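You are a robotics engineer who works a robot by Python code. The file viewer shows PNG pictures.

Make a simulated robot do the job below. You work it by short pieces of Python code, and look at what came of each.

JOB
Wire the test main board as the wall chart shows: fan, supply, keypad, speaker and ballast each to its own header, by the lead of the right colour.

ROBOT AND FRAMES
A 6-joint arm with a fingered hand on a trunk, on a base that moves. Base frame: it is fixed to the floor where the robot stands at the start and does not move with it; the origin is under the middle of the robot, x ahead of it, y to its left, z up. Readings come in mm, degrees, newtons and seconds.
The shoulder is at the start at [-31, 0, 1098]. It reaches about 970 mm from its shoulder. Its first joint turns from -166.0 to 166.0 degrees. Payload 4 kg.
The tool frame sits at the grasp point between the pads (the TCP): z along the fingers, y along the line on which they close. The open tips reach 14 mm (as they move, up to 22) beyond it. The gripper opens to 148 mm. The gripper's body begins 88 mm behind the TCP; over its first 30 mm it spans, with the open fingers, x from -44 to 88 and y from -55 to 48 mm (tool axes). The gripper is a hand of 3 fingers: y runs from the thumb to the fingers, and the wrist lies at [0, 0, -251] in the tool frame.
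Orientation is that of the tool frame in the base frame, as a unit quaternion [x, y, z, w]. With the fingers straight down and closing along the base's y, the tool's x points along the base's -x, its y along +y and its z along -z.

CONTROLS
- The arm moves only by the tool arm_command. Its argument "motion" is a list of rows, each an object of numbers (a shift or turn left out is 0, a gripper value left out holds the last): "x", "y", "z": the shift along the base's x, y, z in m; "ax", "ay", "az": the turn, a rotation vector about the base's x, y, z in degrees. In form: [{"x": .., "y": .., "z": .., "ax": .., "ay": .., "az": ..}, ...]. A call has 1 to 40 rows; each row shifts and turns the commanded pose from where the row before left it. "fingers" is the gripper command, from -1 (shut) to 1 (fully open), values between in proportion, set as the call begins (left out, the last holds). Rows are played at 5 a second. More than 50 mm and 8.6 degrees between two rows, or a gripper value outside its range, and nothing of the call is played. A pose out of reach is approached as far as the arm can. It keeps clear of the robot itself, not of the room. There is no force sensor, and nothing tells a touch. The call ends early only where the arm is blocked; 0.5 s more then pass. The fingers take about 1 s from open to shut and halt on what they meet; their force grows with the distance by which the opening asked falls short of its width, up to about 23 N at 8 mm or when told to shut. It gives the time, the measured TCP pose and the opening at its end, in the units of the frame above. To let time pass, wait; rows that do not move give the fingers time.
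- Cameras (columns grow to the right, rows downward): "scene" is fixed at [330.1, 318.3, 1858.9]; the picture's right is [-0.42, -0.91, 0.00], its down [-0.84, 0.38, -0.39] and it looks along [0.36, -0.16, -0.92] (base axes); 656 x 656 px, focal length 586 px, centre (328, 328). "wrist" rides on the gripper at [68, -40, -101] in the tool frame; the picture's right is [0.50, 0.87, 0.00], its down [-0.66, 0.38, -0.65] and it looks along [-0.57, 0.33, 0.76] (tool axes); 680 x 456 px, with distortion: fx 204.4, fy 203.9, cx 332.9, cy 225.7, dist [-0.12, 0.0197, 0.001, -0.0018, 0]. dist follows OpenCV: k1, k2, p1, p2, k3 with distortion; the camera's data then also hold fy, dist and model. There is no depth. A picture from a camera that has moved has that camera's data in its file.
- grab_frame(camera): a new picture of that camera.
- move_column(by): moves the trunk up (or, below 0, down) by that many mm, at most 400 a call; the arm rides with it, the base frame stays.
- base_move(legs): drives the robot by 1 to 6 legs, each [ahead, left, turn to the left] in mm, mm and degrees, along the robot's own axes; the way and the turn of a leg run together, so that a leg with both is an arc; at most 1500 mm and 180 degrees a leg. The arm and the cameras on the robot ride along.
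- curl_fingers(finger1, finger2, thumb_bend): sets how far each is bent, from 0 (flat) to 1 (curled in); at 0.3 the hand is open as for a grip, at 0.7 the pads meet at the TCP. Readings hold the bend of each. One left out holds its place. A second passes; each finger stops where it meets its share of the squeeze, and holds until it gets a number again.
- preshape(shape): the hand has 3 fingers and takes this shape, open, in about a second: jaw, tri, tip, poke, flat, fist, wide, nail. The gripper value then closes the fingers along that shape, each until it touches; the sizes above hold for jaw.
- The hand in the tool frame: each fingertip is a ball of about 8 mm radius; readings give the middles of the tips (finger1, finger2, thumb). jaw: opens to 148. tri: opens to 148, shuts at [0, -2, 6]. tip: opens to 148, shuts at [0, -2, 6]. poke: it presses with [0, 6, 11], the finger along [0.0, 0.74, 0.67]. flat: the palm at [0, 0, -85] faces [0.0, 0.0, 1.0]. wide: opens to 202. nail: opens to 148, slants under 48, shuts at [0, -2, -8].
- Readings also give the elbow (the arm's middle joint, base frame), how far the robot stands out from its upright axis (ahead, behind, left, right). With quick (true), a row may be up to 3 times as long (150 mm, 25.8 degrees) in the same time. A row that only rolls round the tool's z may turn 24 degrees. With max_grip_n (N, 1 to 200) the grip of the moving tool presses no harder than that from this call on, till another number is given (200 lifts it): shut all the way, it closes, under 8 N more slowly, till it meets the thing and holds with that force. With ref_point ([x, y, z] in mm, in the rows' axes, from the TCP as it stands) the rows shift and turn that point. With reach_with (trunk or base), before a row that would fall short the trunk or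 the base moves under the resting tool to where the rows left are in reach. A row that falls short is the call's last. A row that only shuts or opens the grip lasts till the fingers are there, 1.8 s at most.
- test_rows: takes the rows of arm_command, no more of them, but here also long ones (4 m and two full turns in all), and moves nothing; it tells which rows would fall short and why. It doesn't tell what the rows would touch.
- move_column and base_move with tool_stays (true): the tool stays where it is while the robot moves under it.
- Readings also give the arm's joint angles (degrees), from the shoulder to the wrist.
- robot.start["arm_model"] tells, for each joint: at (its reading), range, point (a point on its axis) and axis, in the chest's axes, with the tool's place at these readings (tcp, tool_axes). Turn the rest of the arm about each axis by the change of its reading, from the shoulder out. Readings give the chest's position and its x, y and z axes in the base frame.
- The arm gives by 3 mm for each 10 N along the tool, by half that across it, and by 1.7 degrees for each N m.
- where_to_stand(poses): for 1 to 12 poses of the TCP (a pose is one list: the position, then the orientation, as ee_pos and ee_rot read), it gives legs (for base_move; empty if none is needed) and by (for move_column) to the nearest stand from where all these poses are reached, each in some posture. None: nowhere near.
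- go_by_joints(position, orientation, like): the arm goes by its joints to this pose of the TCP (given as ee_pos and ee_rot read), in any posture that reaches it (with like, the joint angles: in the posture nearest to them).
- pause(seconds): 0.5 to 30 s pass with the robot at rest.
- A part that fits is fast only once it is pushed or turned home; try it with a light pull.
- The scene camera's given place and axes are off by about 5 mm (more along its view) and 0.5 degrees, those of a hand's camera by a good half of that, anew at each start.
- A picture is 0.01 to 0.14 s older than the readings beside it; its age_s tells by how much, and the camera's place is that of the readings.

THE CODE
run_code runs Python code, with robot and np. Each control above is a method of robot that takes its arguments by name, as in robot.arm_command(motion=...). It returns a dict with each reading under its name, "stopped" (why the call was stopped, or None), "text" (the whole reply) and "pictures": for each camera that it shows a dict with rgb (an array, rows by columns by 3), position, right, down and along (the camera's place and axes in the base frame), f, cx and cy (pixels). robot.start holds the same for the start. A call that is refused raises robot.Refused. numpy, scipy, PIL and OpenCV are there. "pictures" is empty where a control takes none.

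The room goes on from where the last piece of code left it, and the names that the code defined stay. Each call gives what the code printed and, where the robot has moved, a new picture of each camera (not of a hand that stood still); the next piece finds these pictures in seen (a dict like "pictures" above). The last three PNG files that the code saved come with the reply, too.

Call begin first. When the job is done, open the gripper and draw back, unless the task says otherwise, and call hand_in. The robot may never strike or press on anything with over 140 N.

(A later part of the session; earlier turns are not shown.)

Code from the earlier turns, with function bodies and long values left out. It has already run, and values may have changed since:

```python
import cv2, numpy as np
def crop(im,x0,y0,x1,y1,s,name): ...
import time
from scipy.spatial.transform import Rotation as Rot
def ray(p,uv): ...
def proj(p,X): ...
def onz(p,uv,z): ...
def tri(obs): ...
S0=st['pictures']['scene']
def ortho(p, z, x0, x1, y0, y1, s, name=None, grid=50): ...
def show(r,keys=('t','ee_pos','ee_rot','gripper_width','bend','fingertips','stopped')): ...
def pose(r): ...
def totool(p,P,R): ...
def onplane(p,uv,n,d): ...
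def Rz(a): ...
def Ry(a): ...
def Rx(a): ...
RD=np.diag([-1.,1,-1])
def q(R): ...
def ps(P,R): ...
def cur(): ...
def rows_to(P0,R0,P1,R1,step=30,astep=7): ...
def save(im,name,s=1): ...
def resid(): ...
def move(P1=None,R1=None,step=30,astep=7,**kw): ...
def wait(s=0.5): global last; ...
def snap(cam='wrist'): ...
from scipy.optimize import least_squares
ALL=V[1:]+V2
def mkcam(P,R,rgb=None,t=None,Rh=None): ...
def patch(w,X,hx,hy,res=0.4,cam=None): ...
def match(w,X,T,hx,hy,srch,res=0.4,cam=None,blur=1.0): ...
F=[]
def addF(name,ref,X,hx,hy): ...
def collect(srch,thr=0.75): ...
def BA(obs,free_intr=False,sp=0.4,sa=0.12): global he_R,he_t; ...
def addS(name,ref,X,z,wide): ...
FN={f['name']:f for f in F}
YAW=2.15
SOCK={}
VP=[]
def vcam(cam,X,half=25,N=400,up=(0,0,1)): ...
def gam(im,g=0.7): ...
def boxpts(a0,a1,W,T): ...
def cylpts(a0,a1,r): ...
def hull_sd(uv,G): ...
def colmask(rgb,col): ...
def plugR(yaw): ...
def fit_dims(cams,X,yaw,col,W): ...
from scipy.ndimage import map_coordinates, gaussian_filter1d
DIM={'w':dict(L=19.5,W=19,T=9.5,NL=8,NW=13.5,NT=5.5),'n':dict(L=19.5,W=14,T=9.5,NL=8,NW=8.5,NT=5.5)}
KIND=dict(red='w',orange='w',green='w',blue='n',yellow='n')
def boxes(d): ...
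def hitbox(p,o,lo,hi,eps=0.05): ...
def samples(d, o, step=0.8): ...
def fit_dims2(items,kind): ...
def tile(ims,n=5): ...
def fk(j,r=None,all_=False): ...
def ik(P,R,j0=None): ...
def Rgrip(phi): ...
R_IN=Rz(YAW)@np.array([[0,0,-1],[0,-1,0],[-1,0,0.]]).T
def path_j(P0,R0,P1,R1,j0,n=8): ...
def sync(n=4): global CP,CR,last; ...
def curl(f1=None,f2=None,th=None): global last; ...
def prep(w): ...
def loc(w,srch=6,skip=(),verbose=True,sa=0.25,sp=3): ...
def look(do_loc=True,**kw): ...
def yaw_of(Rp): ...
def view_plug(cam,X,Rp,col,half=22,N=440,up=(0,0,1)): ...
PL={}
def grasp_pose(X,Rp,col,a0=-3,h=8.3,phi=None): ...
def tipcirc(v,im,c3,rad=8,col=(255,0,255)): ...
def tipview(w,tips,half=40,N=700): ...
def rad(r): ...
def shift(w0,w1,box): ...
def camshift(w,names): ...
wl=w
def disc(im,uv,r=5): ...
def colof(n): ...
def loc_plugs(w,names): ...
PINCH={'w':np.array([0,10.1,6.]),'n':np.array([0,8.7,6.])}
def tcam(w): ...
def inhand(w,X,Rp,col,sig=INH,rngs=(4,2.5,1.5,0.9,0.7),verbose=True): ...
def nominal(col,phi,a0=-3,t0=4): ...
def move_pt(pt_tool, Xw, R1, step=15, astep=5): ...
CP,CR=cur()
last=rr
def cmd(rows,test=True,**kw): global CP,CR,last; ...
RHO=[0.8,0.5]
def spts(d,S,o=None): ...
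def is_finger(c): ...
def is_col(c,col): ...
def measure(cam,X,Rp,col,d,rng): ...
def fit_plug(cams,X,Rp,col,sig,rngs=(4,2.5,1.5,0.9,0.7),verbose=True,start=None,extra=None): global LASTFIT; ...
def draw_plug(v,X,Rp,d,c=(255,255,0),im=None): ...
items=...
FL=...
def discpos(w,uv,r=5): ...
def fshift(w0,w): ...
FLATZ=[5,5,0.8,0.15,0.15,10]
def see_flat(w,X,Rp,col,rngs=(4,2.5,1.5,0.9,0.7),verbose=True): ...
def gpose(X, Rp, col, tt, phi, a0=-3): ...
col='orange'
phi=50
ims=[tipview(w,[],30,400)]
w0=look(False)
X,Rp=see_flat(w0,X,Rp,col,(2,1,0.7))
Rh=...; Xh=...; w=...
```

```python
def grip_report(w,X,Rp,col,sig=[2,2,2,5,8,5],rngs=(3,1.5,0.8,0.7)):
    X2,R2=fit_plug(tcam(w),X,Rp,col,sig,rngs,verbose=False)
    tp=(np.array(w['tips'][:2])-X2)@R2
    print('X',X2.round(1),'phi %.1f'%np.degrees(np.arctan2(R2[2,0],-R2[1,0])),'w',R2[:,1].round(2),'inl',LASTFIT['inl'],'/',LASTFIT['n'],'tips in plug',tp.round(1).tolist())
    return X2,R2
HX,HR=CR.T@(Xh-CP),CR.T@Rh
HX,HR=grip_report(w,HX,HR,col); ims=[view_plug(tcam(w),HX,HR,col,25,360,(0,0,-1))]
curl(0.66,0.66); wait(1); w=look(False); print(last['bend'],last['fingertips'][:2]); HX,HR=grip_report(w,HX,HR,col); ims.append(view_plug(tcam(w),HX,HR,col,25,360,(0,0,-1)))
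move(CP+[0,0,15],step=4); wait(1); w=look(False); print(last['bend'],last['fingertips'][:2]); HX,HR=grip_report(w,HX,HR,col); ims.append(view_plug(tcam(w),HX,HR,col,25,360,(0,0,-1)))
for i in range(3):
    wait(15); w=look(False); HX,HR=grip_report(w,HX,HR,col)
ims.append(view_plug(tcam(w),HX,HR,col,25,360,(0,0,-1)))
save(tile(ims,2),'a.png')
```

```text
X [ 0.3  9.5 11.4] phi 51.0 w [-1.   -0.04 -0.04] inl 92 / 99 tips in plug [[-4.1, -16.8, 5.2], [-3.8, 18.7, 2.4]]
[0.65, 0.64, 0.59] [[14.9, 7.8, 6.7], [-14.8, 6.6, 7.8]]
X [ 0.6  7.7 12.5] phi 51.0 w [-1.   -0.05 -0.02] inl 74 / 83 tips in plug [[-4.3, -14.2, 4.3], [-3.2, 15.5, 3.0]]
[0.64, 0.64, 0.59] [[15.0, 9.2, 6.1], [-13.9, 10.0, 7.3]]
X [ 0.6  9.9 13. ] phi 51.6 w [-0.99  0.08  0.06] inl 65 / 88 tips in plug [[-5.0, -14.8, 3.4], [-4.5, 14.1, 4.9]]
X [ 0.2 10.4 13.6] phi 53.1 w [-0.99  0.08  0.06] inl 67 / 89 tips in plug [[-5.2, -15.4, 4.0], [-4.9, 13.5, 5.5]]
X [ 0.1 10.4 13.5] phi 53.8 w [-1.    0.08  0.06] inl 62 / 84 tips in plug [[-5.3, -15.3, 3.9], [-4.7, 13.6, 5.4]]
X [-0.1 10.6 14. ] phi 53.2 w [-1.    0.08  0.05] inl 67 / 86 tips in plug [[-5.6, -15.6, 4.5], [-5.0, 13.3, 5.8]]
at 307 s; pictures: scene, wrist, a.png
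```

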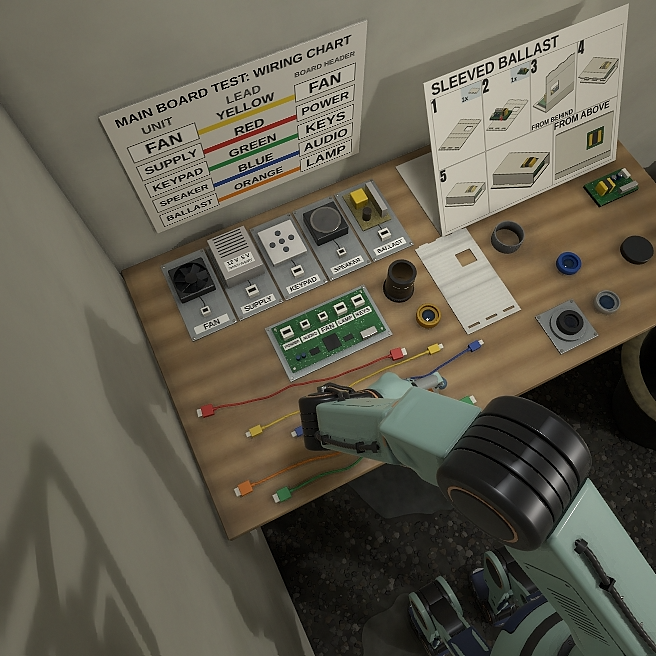

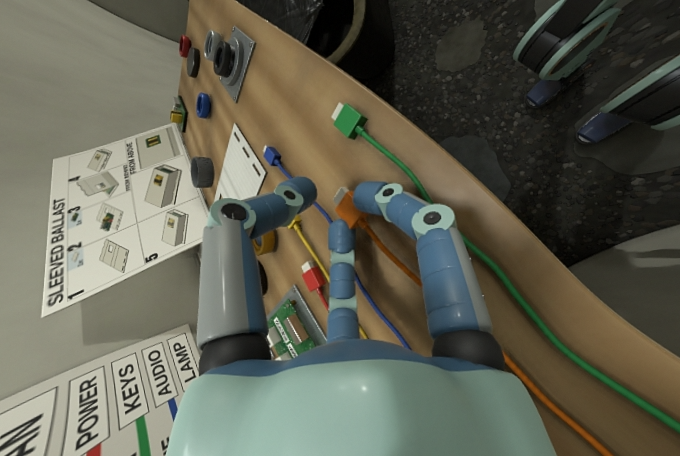

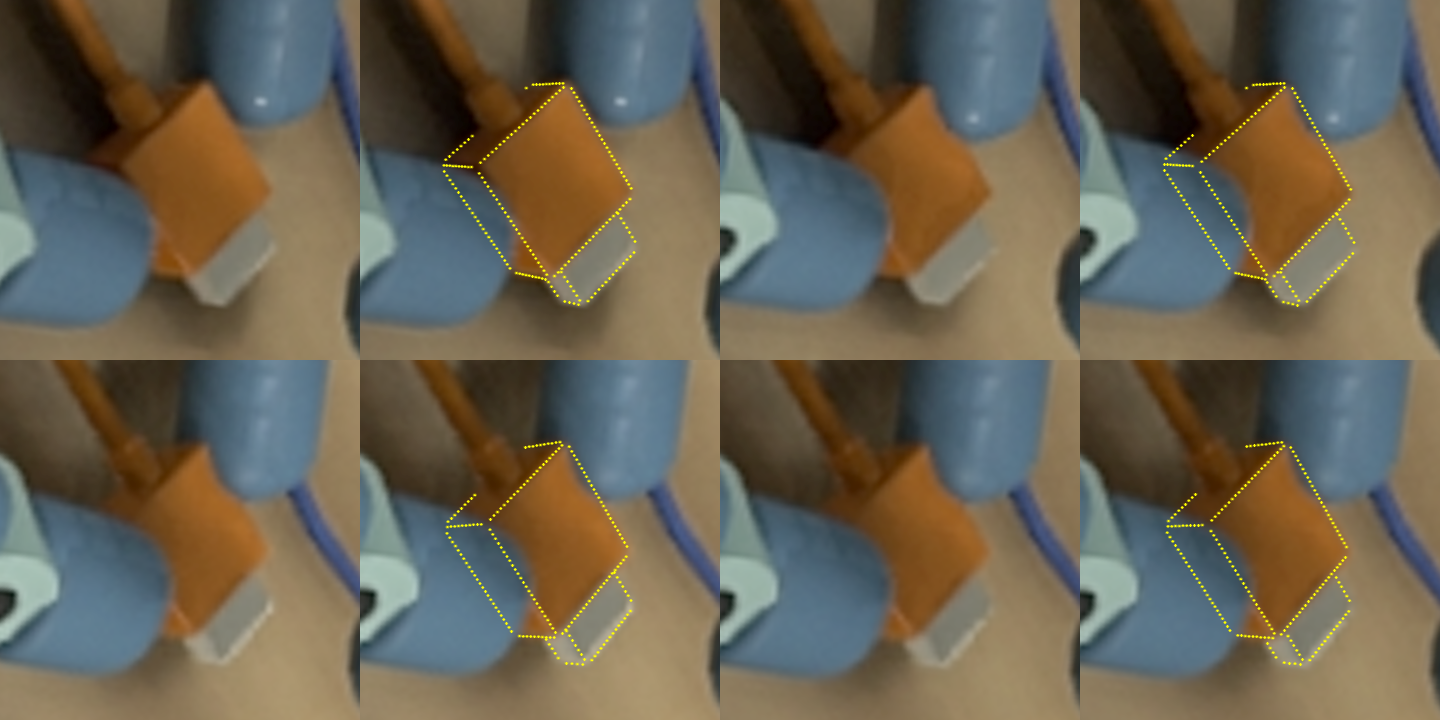

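```python
move(CP+[0,0,-12],step=4); curl(0.63,0.63); curl(0.60,0.60); move(CP+[0,0,70],step=15)
move([560,160,960],Rz(0)@RD)
move([600,280,960],Rz(-120)@RD); wait(); w=look()
PL['redL']=see_flat(w,np.array([654,403.]),Rz(83),'red')
def hover(name,phi,hs=(60,25)):
    X,Rp=PL[name]; col=colof(name)
    for h in hs:
        move(*gpose(X,Rp,col,h,phi),step=20,astep=5)
    wait(); w=look(False); X,Rp=see_flat(w,X,Rp,col); PL[name]=(X,Rp); print(last['joint angles'])
    return w
Pg,Rg=gpose(*PL['redL'],'red',60,52); print(path_j(CP,CR,Pg,Rg,last['joint angles'],20)[0].round(0))
move([630,340,940],Rz(-170)@RD@Rx(0)); print(last['joint angles'])
w=hover('redL',52)
save(view_plug(w['cam'],*PL['redL'],'red',40),'a.png')
```

```text
loc [-0.87  2.84 -0.69 -0.03  0.08  0.18] n 4 rms 0.05
plug fit [ 2.78  0.72  0.13 -0.01 -0.02 -0.17] n 79 inl 68 med px 0.17
  flat [653.6 405.8 854.1] 82.8
[-18.  45.   0.  80.  71.  46.  62.]
[-29.6, 44.8, 0.0, 61.4, -4.9, 66.2, 112.0]
plug fit [-3.34 -0.92  0.22 -0.01 -0.02 -0.32] n 90 inl 70 med px 0.18
  flat [654.1 402.4 854.2] 82.5
[-17.6, 48.2, 0.0, 80.3, 73.6, 45.4, 58.2]
at 325 s; pictures: scene, wrist, a.png
```

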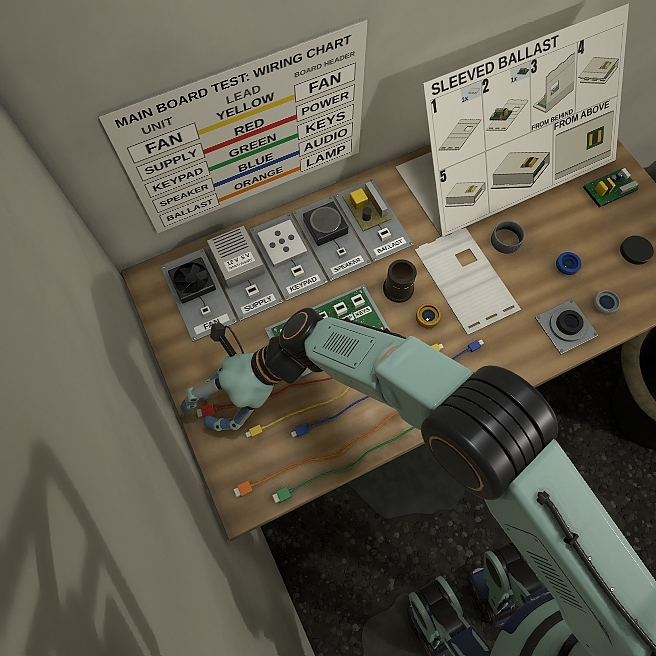

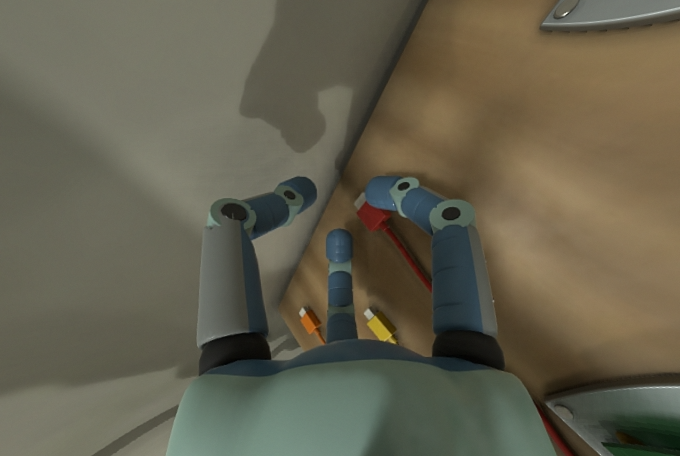

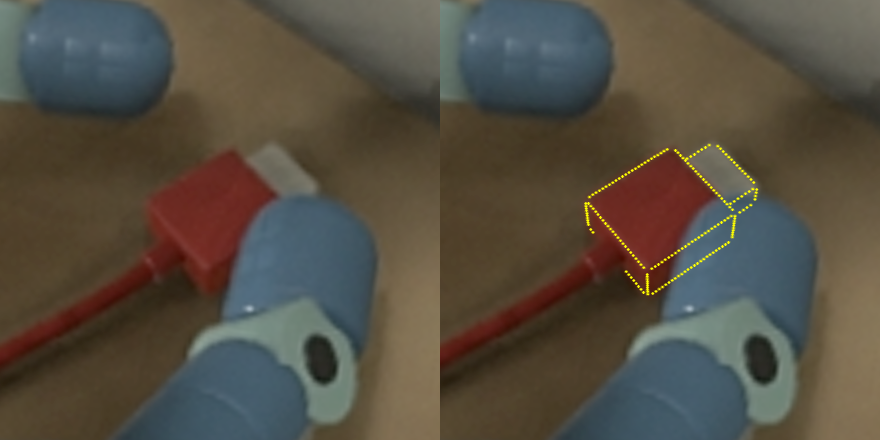

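```python
BT={'w':0.636,'n':0.652}
def seat(name,phi,a0=-2,extra=0.7):
    global HX,HR
    X,Rp=PL[name]; col=colof(name); b=BT[KIND[col]]
    curl(b-0.02,b-0.02)
    for tt in (12,6.5):
        move(*gpose(X,Rp,col,tt,phi,a0),step=5); wait(); w=look(False); X,Rp=see_flat(w,X,Rp,col,(2,1,0.7))
    Pg,Rg=gpose(X,Rp,col,6.5,phi,a0)
    if np.linalg.norm((Pg-CP)[:2])>0.6:
        move(np.r_[Pg[:2],CP[2]],Rg); wait(); w=look(False); X,Rp=see_flat(w,X,Rp,col,(2,1,0.7))
    curl(b,b); wait(); w0=look(False); X,Rp=see_flat(w0,X,Rp,col,(2,1,0.7)); ims=[tipview(w0,[],30,400)]
    for i in range(7):
        move(CP+[0,0,-1]); wait(); w=look(False); s1,s2=fshift(w0,w)
        Xh,Rh=fit_plug(w['cam'],X,Rp,col,[2,2,2,3,3,3],rngs=(1.5,0.8),verbose=False)
        print(i,s1,s2,last['fingertips'][:2],LASTFIT['x'].round(1),'pinch in plug',(Rh.T@(CP+CR@PINCH[KIND[col]]-Xh)).round(1))
        if min(np.abs(s1).max(),np.abs(s2).max())>0.5: break
    if extra: move(CP+[0,0,-extra]); wait(); w=look(False)
    PL[name]=(X,Rp); HX,HR=grip_report(w,CR.T@(Xh-CP),CR.T@Rh,col); ims.append(tipview(w,[],30,400))
    return ims
def squeeze(col,db=0.026,lift=15):
    global HX,HR,WREF
    b=BT[KIND[col]]+db; ims=[]
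    curl(b,b); wait(1); w=look(False); HX,HR=grip_report(w,HX,HR,col); ims.append(tipview(w,[],30,400))
    if lift:
        move(CP+[0,0,lift],step=4); wait(1); w=look(False); print(last['bend'],last['fingertips'][:2]); HX,HR=grip_report(w,HX,HR,col); ims.append(tipview(w,[],30,400))
    WREF=w; save(view_plug(tcam(w),HX,HR,col,25,450,(0,0,-1)),'b.png')
    return ims
ims=seat('redL',52); ims+=squeeze('red'); save(tile(ims,4),'a.png')
```

```text
plug fit [ 0.33 -0.46 -0.16 -0.   -0.01  0.38] n 103 inl 86 med px 0.16
  flat [654.6 402.7 853.8] 82.9
plug fit [-0.22  0.12  0.41 -0.01 -0.03  0.23] n 123 inl 101 med px 0.19
  flat [654.5 402.5 854.4] 83.1
plug fit [ 0.66  0.94  0.69 -0.01 -0.03 -0.44] n 105 inl 89 med px 0.15
  flat [653.6 403.2 854.7] 82.7
0 [-0.    0.01] [-0.01 -0.  ] [[17.8, 9.7, 4.5], [-18.0, 10.1, 6.4]] [-0.5 -0.5 -0.2 -1.  -1.1 -0.3] pinch in plug [-1.9 -0.7  4.9]
1 [0.01 0.02] [-0.   -0.01] [[17.8, 9.7, 4.5], [-18.0, 10.1, 6.4]] [ 0.7 -0.6 -0.5 -0.7 -0.7 -0.2] pinch in plug [-3.1 -0.5  4.2]
2 [-2.23  0.65] [ 1.03 -1.61] [[17.6, 10.8, 6.2], [-16.4, 10.4, 7.0]] [ 1.3 -1.  -2.3  0.1 -1.1 -0.1] pinch in plug [-3.6 -0.1  5. ]
X [ 0.8 11.9 11.9] phi 50.8 w [-1.   -0.    0.03] inl 100 / 105 tips in plug [[-4.1, -18.2, 4.1], [-3.3, 17.1, 4.6]]
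X [-0.  11.  11.8] phi 52.5 w [-1.   -0.01  0.03] inl 6 / 6 tips in plug [[-0.7, -14.0, 5.6], [-0.5, 16.4, 9.3]]
[0.65, 0.65, 0.59] [[14.1, 8.6, 8.1], [-16.6, 3.8, 6.3]]
X [-1.2  7.4 12.6] phi 50.5 w [-0.99 -0.12  0.05] inl 56 / 75 tips in plug [[-2.5, -15.5, 2.9], [-4.3, 15.4, 5.9]]
at 338 s; pictures: scene, wrist, b.png, a.png
```

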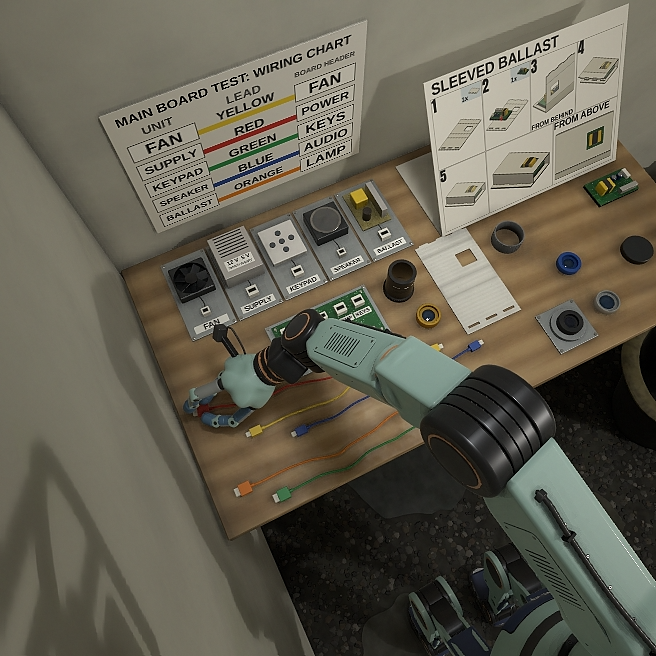

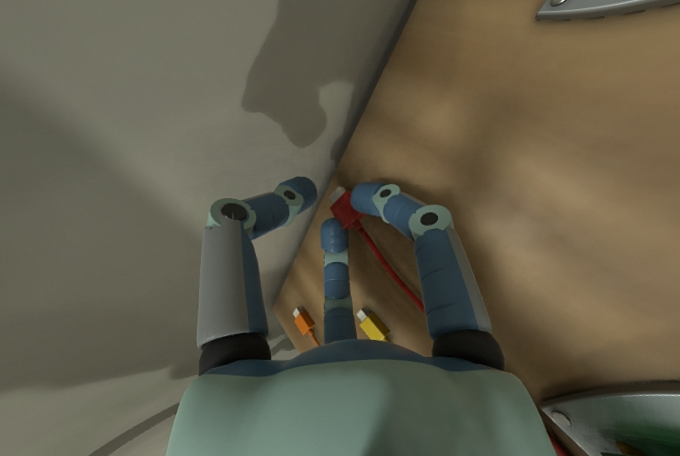

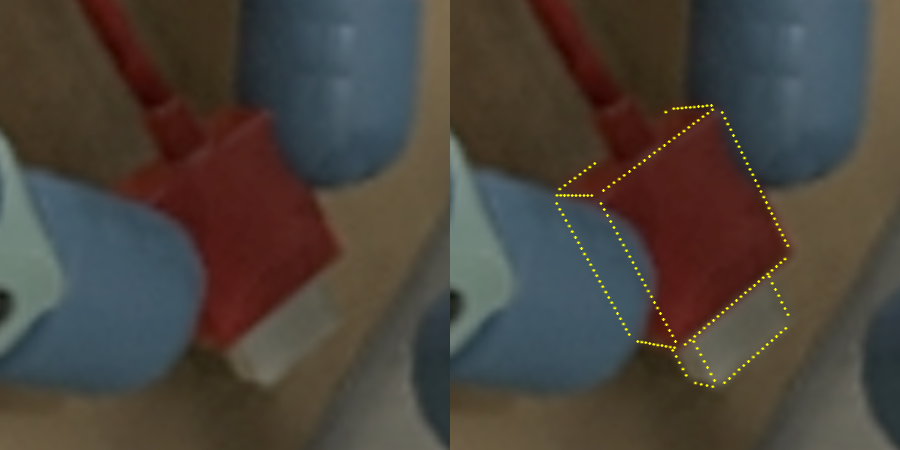

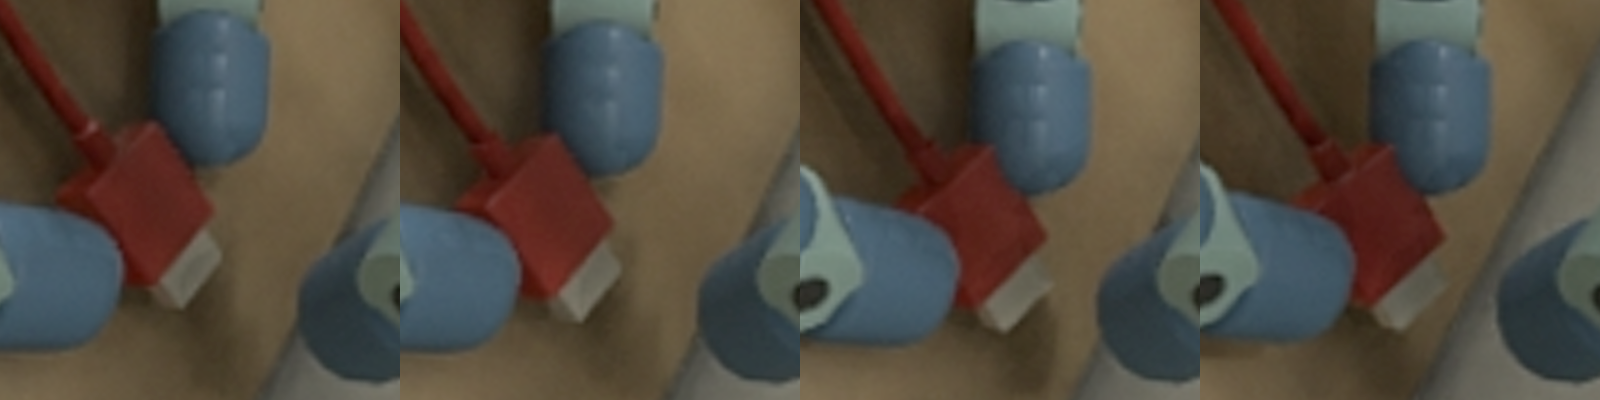

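```python
def plugshift(w0,w,X,Rp):
    # image shift of the nose and of the back of the held plug
    c=tcam(w0); out=[]
    for p in ([12,0,3],[0,0,5],[-11,0,2]):
        u=proj(c,X+Rp@np.array(p,float))[0].round().astype(int); out.append(shift(w0,w,(u[0]-10,u[1]-10,u[0]+10,u[1]+10)).tolist())
    return out
for i in range(4):
    wait(5); w=look(False); print(plugshift(WREF,w,HX,HR),last['fingertips'][:2])
grip_report(w,HX,HR,'red');
```

```text
[[0.03, 0.09], [-0.03, -0.05], [0.06, 0.02]] [[14.1, 8.6, 8.1], [-16.6, 3.8, 6.3]]
[[0.03, 0.09], [-0.02, -0.05], [0.03, 0.01]] [[14.1, 8.6, 8.1], [-16.6, 3.8, 6.3]]
[[0.03, 0.08], [-0.02, -0.05], [0.04, 0.01]] [[14.1, 8.6, 8.1], [-16.6, 3.8, 6.3]]
[[0.03, 0.09], [-0.02, -0.06], [0.07, 0.04]] [[14.1, 8.6, 8.1], [-16.6, 3.8, 6.3]]
X [-1.3  7.5 12.7] phi 49.8 w [-0.99 -0.13  0.04] inl 63 / 80 tips in plug [[-2.4, -15.6, 3.2], [-4.3, 15.3, 5.9]]
at 358 s; pictures: scene, wrist
```

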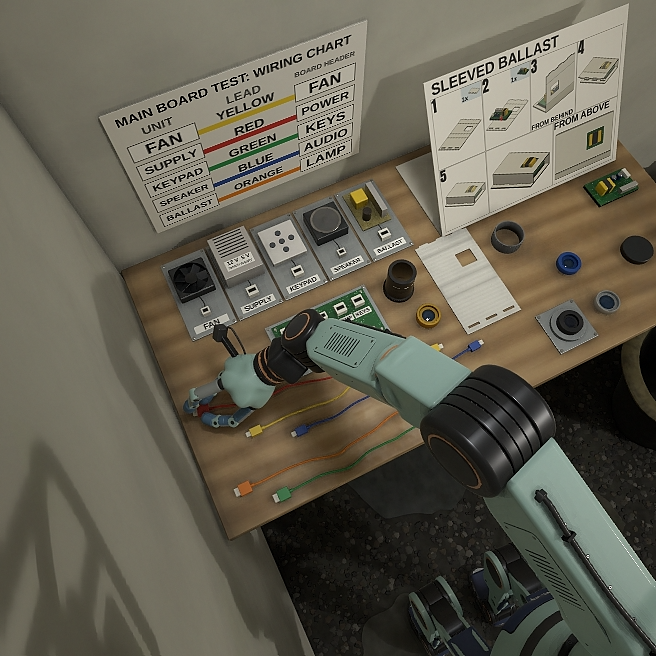

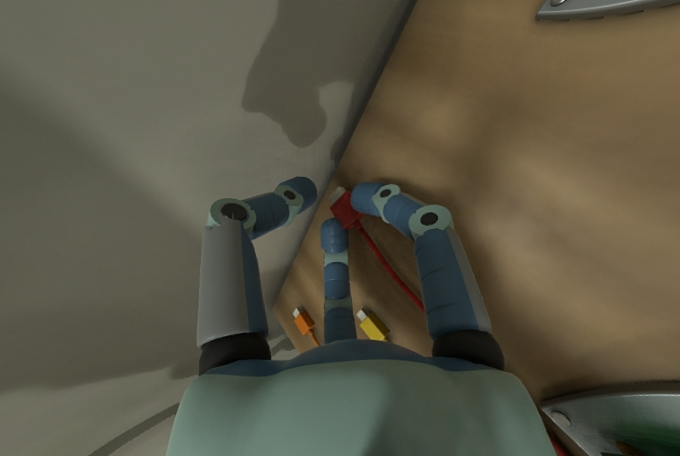

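```python
def nose(HX,HR,col): return HX+HR@[DIM[KIND[col]]['L']/2+DIM[KIND[col]]['NL'],0,0]
def check(w,col,tag=''):
    global HX,HR
    print(tag,plugshift(WREF,w,HX,HR),end=' '); return grip_report(w,HX,HR,col)
col='red'
move_pt(HX,np.array([665,350,905.]),Rz(-180)@RD@Rx(0),step=12,astep=4); wait(); w=look(False); check(w,col,'up')
move_pt(HX,np.array([700,280,925.]),Rz(-90)@RD,step=12,astep=5); wait(); w=look(False); check(w,col,'turned'); print(last['joint angles'])
Rt=R_IN@HR.T
move_pt(nose(HX,HR,col),SOCK['POWER']+[0,0,25],Rt,step=10,astep=3); wait(); w=look(); X2,R2=check(w,col,'over'); print(last['joint angles'])
save(view_plug(tcam(w),X2,R2,col,45,600,CR.T@[0,0,1]),'a.png')
```

```text
up [[-3.79, -6.84], [0.1, -0.27], [0.61, 1.16]] X [-1.7  7.5 13.4] phi 51.4 w [-0.99 -0.16 -0.01] inl 63 / 69 tips in plug [[-3.4, -15.8, 4.5], [-4.5, 15.3, 5.3]]
turned [[0.24, 0.29], [0.07, -0.35], [0.13, -0.16]] X [-1.7  7.6 13.2] phi 49.4 w [-0.99 -0.15  0.01] inl 64 / 72 tips in plug [[-2.9, -15.8, 4.2], [-4.4, 15.2, 5.8]]
[-22.4, 50.5, 0.0, 49.2, -3.6, 71.9, 24.0]
loc [-1.19  2.79 -0.46 -0.1  -0.24 -0.05] n 5 rms 0.08
over [[-2.84, 1.85], [-0.01, -0.47], [0.27, 0.38]] X [-2.3  7.6 13.8] phi 53.8 w [-0.99 -0.15  0.02] inl 67 / 68 tips in plug [[-3.4, -16.5, 4.4], [-5.3, 14.6, 6.0]]
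[-22.9, 33.6, 0.0, 97.5, -82.2, 19.0, 89.2]
at 370 s; pictures: scene, wrist, a.png
```

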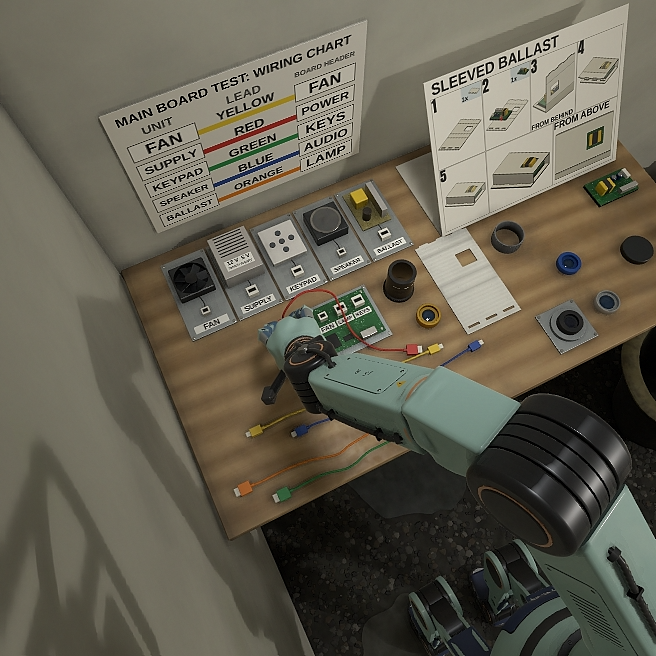

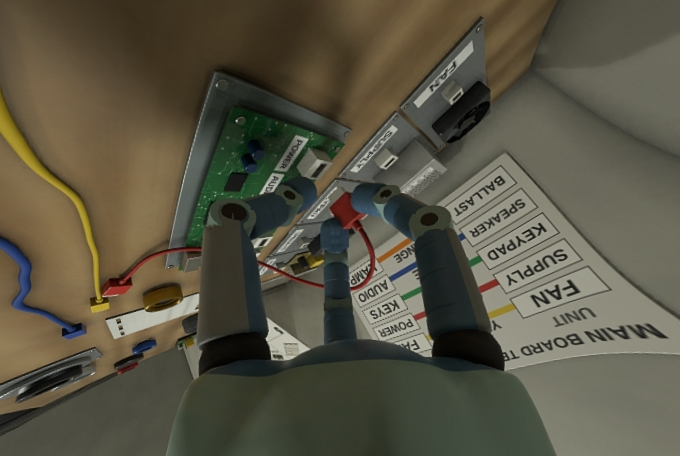

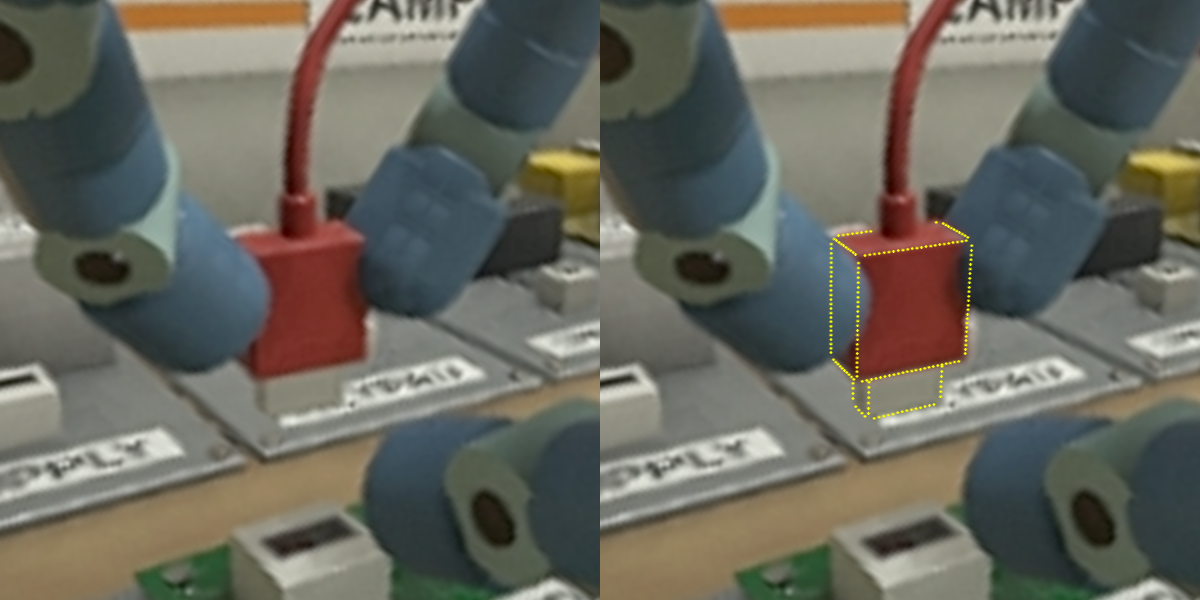

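```python
def track(w,col,sig=[1.5,1.5,1.5,3,4,3],rngs=(2,1,0.7,0.7),verbose=True,upd=True):
    global HX,HR
    tips=np.array(w['tips'][:2])
    ex=lambda X,R:[((tips.mean(0)-X)@R[:,1])/0.5]
    X2,R2=fit_plug(tcam(w),HX,HR,col,sig,rngs,verbose=False,extra=ex)
    tp=(tips-X2)@R2
    if verbose: print('  X',X2.round(1),'phi %.1f'%np.degrees(np.arctan2(R2[2,0],-R2[1,0])),'w',R2[:,1].round(2),'inl',LASTFIT['inl'],'/',LASTFIT['n'],'tips',tp.round(1).tolist())
    if upd: HX,HR=X2,R2
    return X2,R2
def err(w,col,sk):
    n=w['TP']+w['TR']@nose(HX,HR,col); Rw=w['TR']@HR
    e=Rz(-YAW)@(n-SOCK[sk]); a=Rot.from_matrix(Rw@R_IN.T).as_rotvec(degrees=True)
    print('  nose-mouth',e.round(2),'tilt',a.round(1)); return Rz(YAW)@e,a
def draw_sock(v,im,sk,c=(0,255,255)):
    hw=7.4 if FN['s'+sk]['hy']>7 else 4.85
    P=np.array([[3.35,hw,0],[3.35,-hw,0],[-3.35,-hw,0],[-3.35,hw,0]])@Rz(YAW).T+SOCK[sk]
    cv2.polylines(im,[(proj(v,P)*4).round().astype(np.int32)],True,c,1,cv2.LINE_AA,2)
def view_ins(w,col,sk,half=24,N=440,both=True):
    v=vcam(w['cam'],SOCK[sk]+[0,0,8],half,N); v['rgb']=gam(v['rgb'],0.8)
    im=draw_plug(v,w['TP']+w['TR']@HX,w['TR']@HR,DIM[KIND[col]]); draw_sock(v,im,sk)
    return np.hstack([v['rgb'],im]) if both else im
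def servo(w,col,sk,h,rot=True,off=(0,0),step=4):
    n=w['TP']+w['TR']@nose(HX,HR,col); pt=nose(HX,HR,col)
    R1=(R_IN@(w['TR']@HR).T)@CR if rot else CR
    move_pt(pt,CP+CR@pt+(SOCK[sk]+Rz(YAW)@[off[0],off[1],h]-n),R1,step=step,astep=2); wait()
sk='POWER'
curl(th=0.63); wait(); w=look(); print(last['fingertips']); track(w,col); err(w,col,sk)
servo(w,col,sk,10); w=look(skip=('s'+sk,)); track(w,col); err(w,col,sk); ims=[view_ins(w,col,sk)]
servo(w,col,sk,3); w=look(skip=('s'+sk,)); track(w,col); err(w,col,sk); ims.append(view_ins(w,col,sk))
save(np.vstack(ims),'a.png')
```

```text
loc [-1.31  2.97 -0.22 -0.13 -0.16 -0.16] n 5 rms 0.07
[[13.7, 10.3, 5.7], [-15.7, 3.3, 5.5], [0.0, -22.1, 5.9]]
  X [-1.2  7.2 11.2] phi 53.0 w [-0.96 -0.27  0.1 ] inl 56 / 72 tips [[-2.5, -15.6, 3.3], [-5.6, 14.4, 4.4]]
  nose-mouth [-1.59  5.36 25.95] tilt [ 7.7 -1.5 -4.9]
loc [-1.25  1.4   0.1   0.18  0.04 -0.05] n 2 rms 0.02
  X [-1.5  7.3 11.5] phi 54.0 w [-0.95 -0.29  0.08] inl 75 / 89 tips [[-2.6, -15.8, 4.0], [-5.7, 14.3, 4.1]]
  nose-mouth [ 0.52 -1.75 10.19] tilt [ 0.2 -0.7 -1.8]
loc [-0.74  3.04  0.2   0.02  0.    0.04] n 1 rms 0.00
  X [-1.4  7.3 11.8] phi 51.5 w [-0.95 -0.31  0.05] inl 71 / 91 tips [[-2.8, -15.6, 5.0], [-5.8, 14.5, 4.0]]
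  nose-mouth [0.08 1.54 2.86] tilt [-0.5  2.3 -2.1]
at 375 s; pictures: scene, wrist, a.png
```

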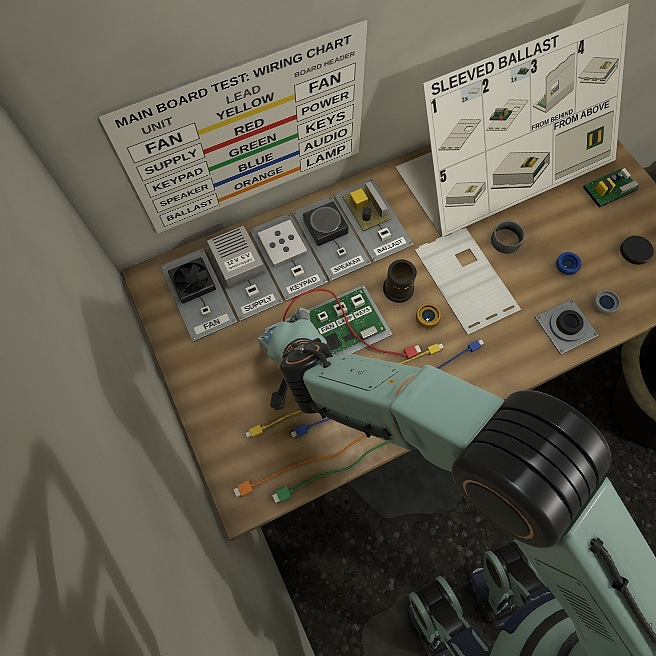

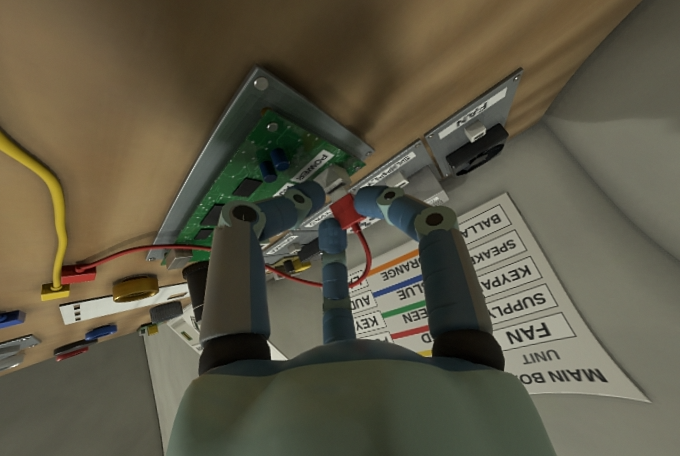

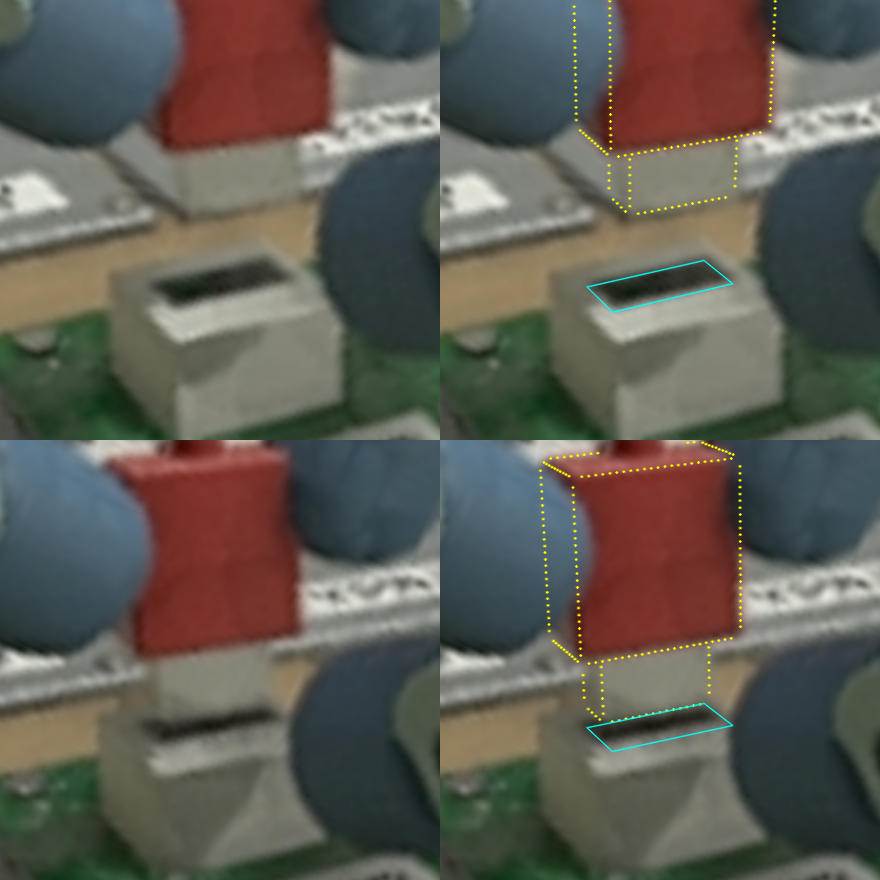

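```python
NF0=len(F)
def autofeat(ref,z,x0,x1,y0,y1,nmax,h=4.0,mind=7):
    w_=ALL[ref]; C=np.array([(x0+x1)/2,(y0+y1)/2,z]); im,bad=patch(w_,C,(x1-x0)/2,(y1-y0)/2,0.4)
    mk=(cv2.dilate(bad.astype(np.uint8),np.ones((25,25)))==0).astype(np.uint8)
    pts=cv2.goodFeaturesToTrack(cv2.GaussianBlur(im,(0,0),1.5),nmax,0.004,mind/0.4,mask=mk,blockSize=13).reshape(-1,2)
    out=[]
    for u,v in pts:
        X=C+[-(v-(im.shape[0]-1)/2)*0.4,-(u-(im.shape[1]-1)/2)*0.4,0]
        if any(np.linalg.norm(f['X']-X)<5 for f in F[NF0:]+out): continue
        uv=proj(w_['cam'],X)[0]; ok=False
        for it in range(2):
            T,_=patch(w_,X,h,h); ob=[(w_['cam'],uv)]
            for i,wv in enumerate(ALL):
                if i==ref or np.linalg.norm(wv['cam']['position']-X)>260: continue
                mm=match(wv,X,T,h,h,2.4)
                if mm and mm[1]>0.85: ob.append((wv['cam'],mm[0]))
            if len(ob)<5: ok=False;break
            Xn,rs=tri(ob); good=[o for o,r_ in zip(ob,rs) if np.abs(r_).max()<=0.3]
            if len(good)<5 or len(good)<0.7*len(ob): ok=False;break
            X,rs=tri(good); ok=abs(X[2]-z)<3.5
        if ok: out.append(dict(name='a%d'%(len(F)+len(out)),X=X,hx=h,hy=h,T=patch(w_,X,h,h)[0],n=len(good)))
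    F.extend(out); print(ref,len(pts),len(out))
t0=time.time()
autofeat(6,862.5,652,720,60,242,70); autofeat(3,862.5,652,756,60,242,70); autofeat(4,862.5,652,756,60,242,60)
autofeat(3,852.5,645,765,238,256,8); autofeat(4,852.5,645,765,45,64,8)
autofeat(9,852.5,788,826,190,395,25); autofeat(11,852.5,792,830,10,200,25); autofeat(12,852.5,798,835,-85,110,25)
print(time.time()-t0,len(F))
o=ortho(S0,858,630,880,-100,410,2.5,grid=0)
for f in F: cv2.circle(o,(int((410-f['X'][1]+9)*2.5),int((880-f['X'][0]-10)*2.5)),3,(255,0,255) if f['X'][2]>858 else (0,255,255),-1)
save(o,'a.png')
w=look(skip=('s'+sk,)); track(w,col); err(w,col,sk)
```

```text
6 70 51
3 70 8
4 60 7
3 8 0
4 8 0
9 25 13
11 25 15
12 25 4
7.017426013946533 118
loc [-2.55  2.46  0.2   0.18 -0.18 -0.05] n 24 rms 0.55
  X [-1.6  7.5 12.1] phi 50.9 w [-0.94 -0.34  0.01] inl 72 / 90 tips [[-3.0, -15.4, 6.0], [-5.7, 14.6, 3.9]]
  nose-mouth [-1.48  0.77  2.78] tilt [-1.   2.6 -4.5]
at 375 s; pictures: a.png
```

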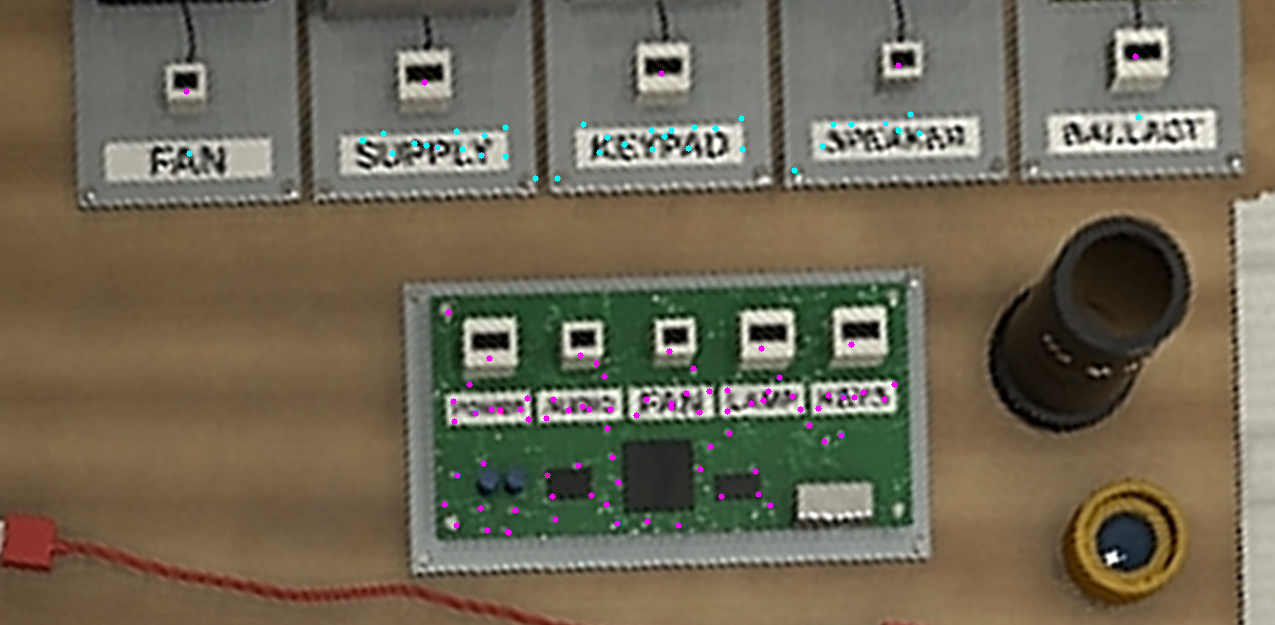

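```python
DLAST=np.zeros(6)
def loc(w,srch=4,skip=(),verbose=True,sa=0.25,sp=3,d0=None):
    global DLAST
    d=(DLAST if d0 is None else np.array(d0,float)).copy()
    mk=lambda d: mkcam(w['CP']+d[:3],Rot.from_rotvec(d[3:],degrees=True).as_matrix()@w['CR'],w['rgb'])
    w['cam']=mk(d)
    for sr,thr in ((srch,0.8),(1.6,0.8)):
        ob=[]
        for f in F:
            if f['name'] in skip or f.get('off'): continue
            v=w['cam']['position']-f['X']; D=np.linalg.norm(v)
            if D>(330 if f['hy']>5 else 230) or v[2]/D<0.3: continue
            mm=match(w,f['X'],f['T'],f['hx'],f['hy'],sr)
            if mm and mm[1]>thr: ob.append((f['X'],mm[0],1.0 if f['hy']>5 else 0.6))
        if not ob:
            if verbose: print('no features')
            w['cam']=mk(d); w['nf']=0; break
        X=np.array([o[0] for o in ob]);uv=np.array([o[1] for o in ob]);wt=np.array([o[2] for o in ob])
        for sc in (3,1,0.3):
            def fun(d):
                e=proj(mk(d),X)-uv; r2=(e*e).sum(1)/sc**2+1e-12
                return np.r_[(e/sc*(np.sqrt(np.log1p(r2)/r2)*wt)[:,None]).ravel()*1.5,d[:3]/sp,d[3:]/sa]
            d=least_squares(fun,d).x
        w['cam']=mk(d); e=np.linalg.norm(proj(w['cam'],X)-uv,axis=1); w['nf']=int((e<0.4).sum())
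    w['d']=d; w['TP']=w['CP']+d[:3]; w['TR']=Rot.from_rotvec(d[3:],degrees=True).as_matrix()@w['CR']
    if w['nf']>=3: DLAST=d.copy()
    if verbose and ob: print('loc',d.round(2),'inl',w['nf'],'/',len(ob),'med %.2f'%np.median(e))
    return w
w=look(skip=('s'+sk,)); 
HX0=np.array([-1.3,7.3,11.6]); 
def frame(wv,phi):
    wv=np.array(wv,float)/np.linalg.norm(wv); a=Rgrip(phi)[:,0]; a=a-wv*(a@wv); a/=np.linalg.norm(a); return np.stack([a,wv,np.cross(a,wv)],1)
HX,HR=HX0,frame([-0.96,-0.27,0.05],53)
track(w,col); err(w,col,sk); ims=[view_ins(w,col,sk,20,500)]
servo(w,col,sk,1.2,rot=True); w=look(skip=('s'+sk,)); track(w,col,sig=[1,1,1,1.5,2,1.5]); err(w,col,sk); ims.append(view_ins(w,col,sk,20,500))
save(np.vstack(ims),'a.png')
```

```text
loc [-2.55  2.45  0.18  0.2  -0.18  0.01] inl 15 / 18 med 0.17
  X [-1.4  7.4 11.8] phi 51.5 w [-0.95 -0.32  0.04] inl 71 / 89 tips [[-2.9, -15.5, 5.2], [-5.7, 14.6, 3.9]]
  nose-mouth [-1.64  1.01  2.89] tilt [-0.7  2.  -2.7]
loc [-2.16  2.69 -0.05  0.1   0.01  0.17] inl 14 / 19 med 0.28
  X [-1.9  7.6 12.2] phi 52.5 w [-0.94 -0.33  0.05] inl 60 / 73 tips [[-2.8, -15.9, 5.7], [-4.9, 15.2, 5.1]]
  nose-mouth [1.12 0.1  0.86] tilt [ 0.7 -0.6 -0. ]
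at 376 s; pictures: scene, wrist, a.png
```

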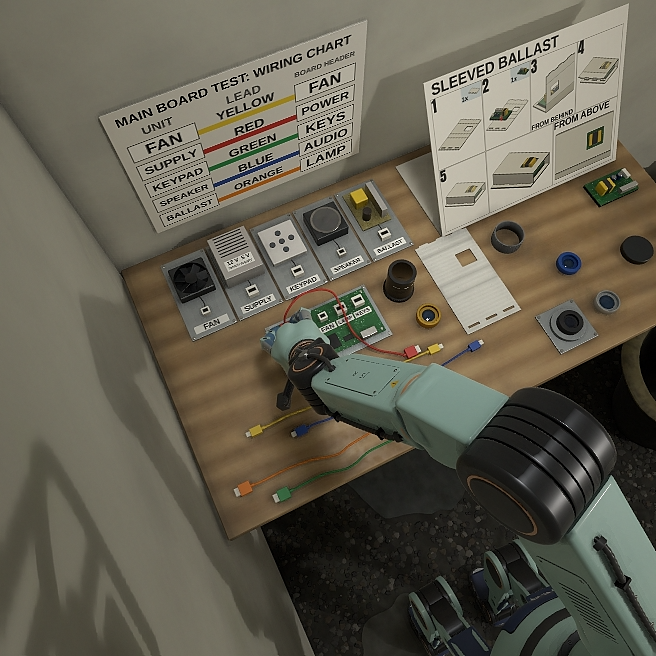

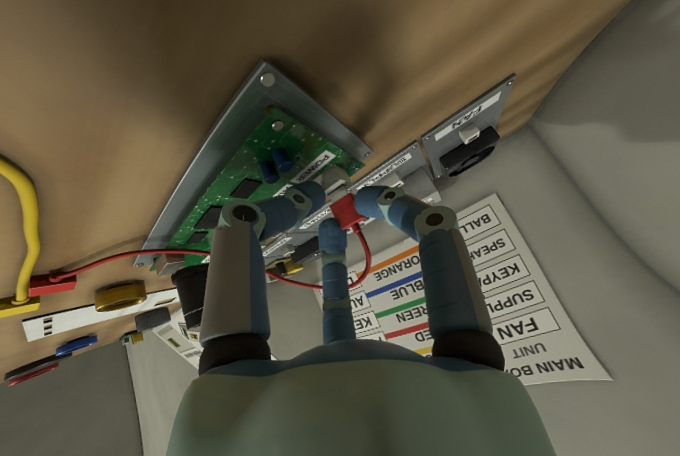

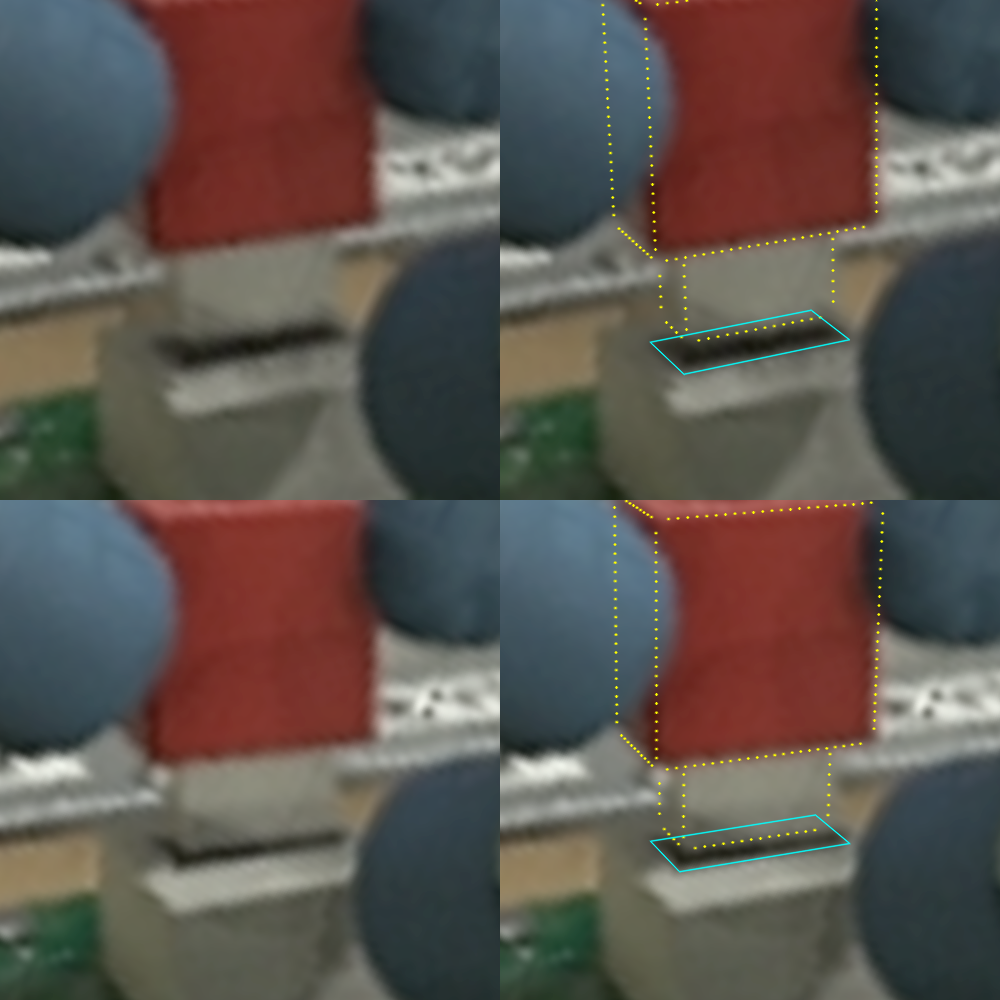

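```python
def step(dx,dy,dz,col,sk,sig=[2,2,2,3,4,3]):
    global w
    move(CP+Rz(YAW)@[dx,dy,dz]); wait(); w=look(skip=('s'+sk,)); print('  shift',plugshift(WREF,w,HX,HR)); track(w,col,sig=sig); err(w,col,sk); return view_ins(w,col,sk,22,400,False)
def raw_ins(w,sk,half=22,N=400): return gam(vcam(w['cam'],SOCK[sk]+[0,0,8],half,N)['rgb'],0.8)
WREF=w; ims=[];raws=[]
for dd in [(-0.9,0,-0.5),(0,0,-1.2),(0,0,-1.5)]:
    ims.append(step(*dd,col,sk)); raws.append(raw_ins(w,sk))
save(np.vstack([np.hstack(raws),np.hstack(ims)]),'a.png')
```

```text
loc [-1.98  2.4   0.33  0.13  0.04  0.17] inl 14 / 19 med 0.31
  shift [[0.74, -0.13], [0.29, 0.12], [0.1, 0.05]]
  X [-2.3  8.1 12.9] phi 53.6 w [-0.94 -0.34  0.03] inl 64 / 75 tips [[-3.1, -16.0, 6.8], [-5.1, 15.0, 5.6]]
  nose-mouth [ 1.58 -0.48  0.63] tilt [ 0.8 -1.7 -1. ]
loc [-2.14  2.45  0.36  0.12  0.02  0.16] inl 12 / 16 med 0.18
  shift [[1.05, 0.99], [0.5, 0.43], [0.09, 0.63]]
  X [-2.5  8.4 12.9] phi 53.6 w [-0.93 -0.37  0.  ] inl 61 / 72 tips [[-3.0, -15.8, 7.8], [-6.0, 14.7, 4.2]]
  nose-mouth [ 1.77 -0.64 -0.31] tilt [ 0.4 -1.8 -3.6]
loc [-1.83  1.66 -0.05  0.1   0.06  0.08] inl 11 / 14 med 0.19
  shift [[-2.62, -5.74], [7.84, 3.78], [-7.33, 0.48]]
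  X [-0.8  8.1 13.4] phi 53.6 w [-0.93 -0.38 -0.  ] inl 16 / 20 tips [[-3.0, -12.5, 8.4], [-7.1, 12.4, 2.7]]
  nose-mouth [ 1.75 -0.01 -3.21] tilt [ 0.3 -1.7 -4.1]
at 380 s; pictures: scene, wrist, a.png
```

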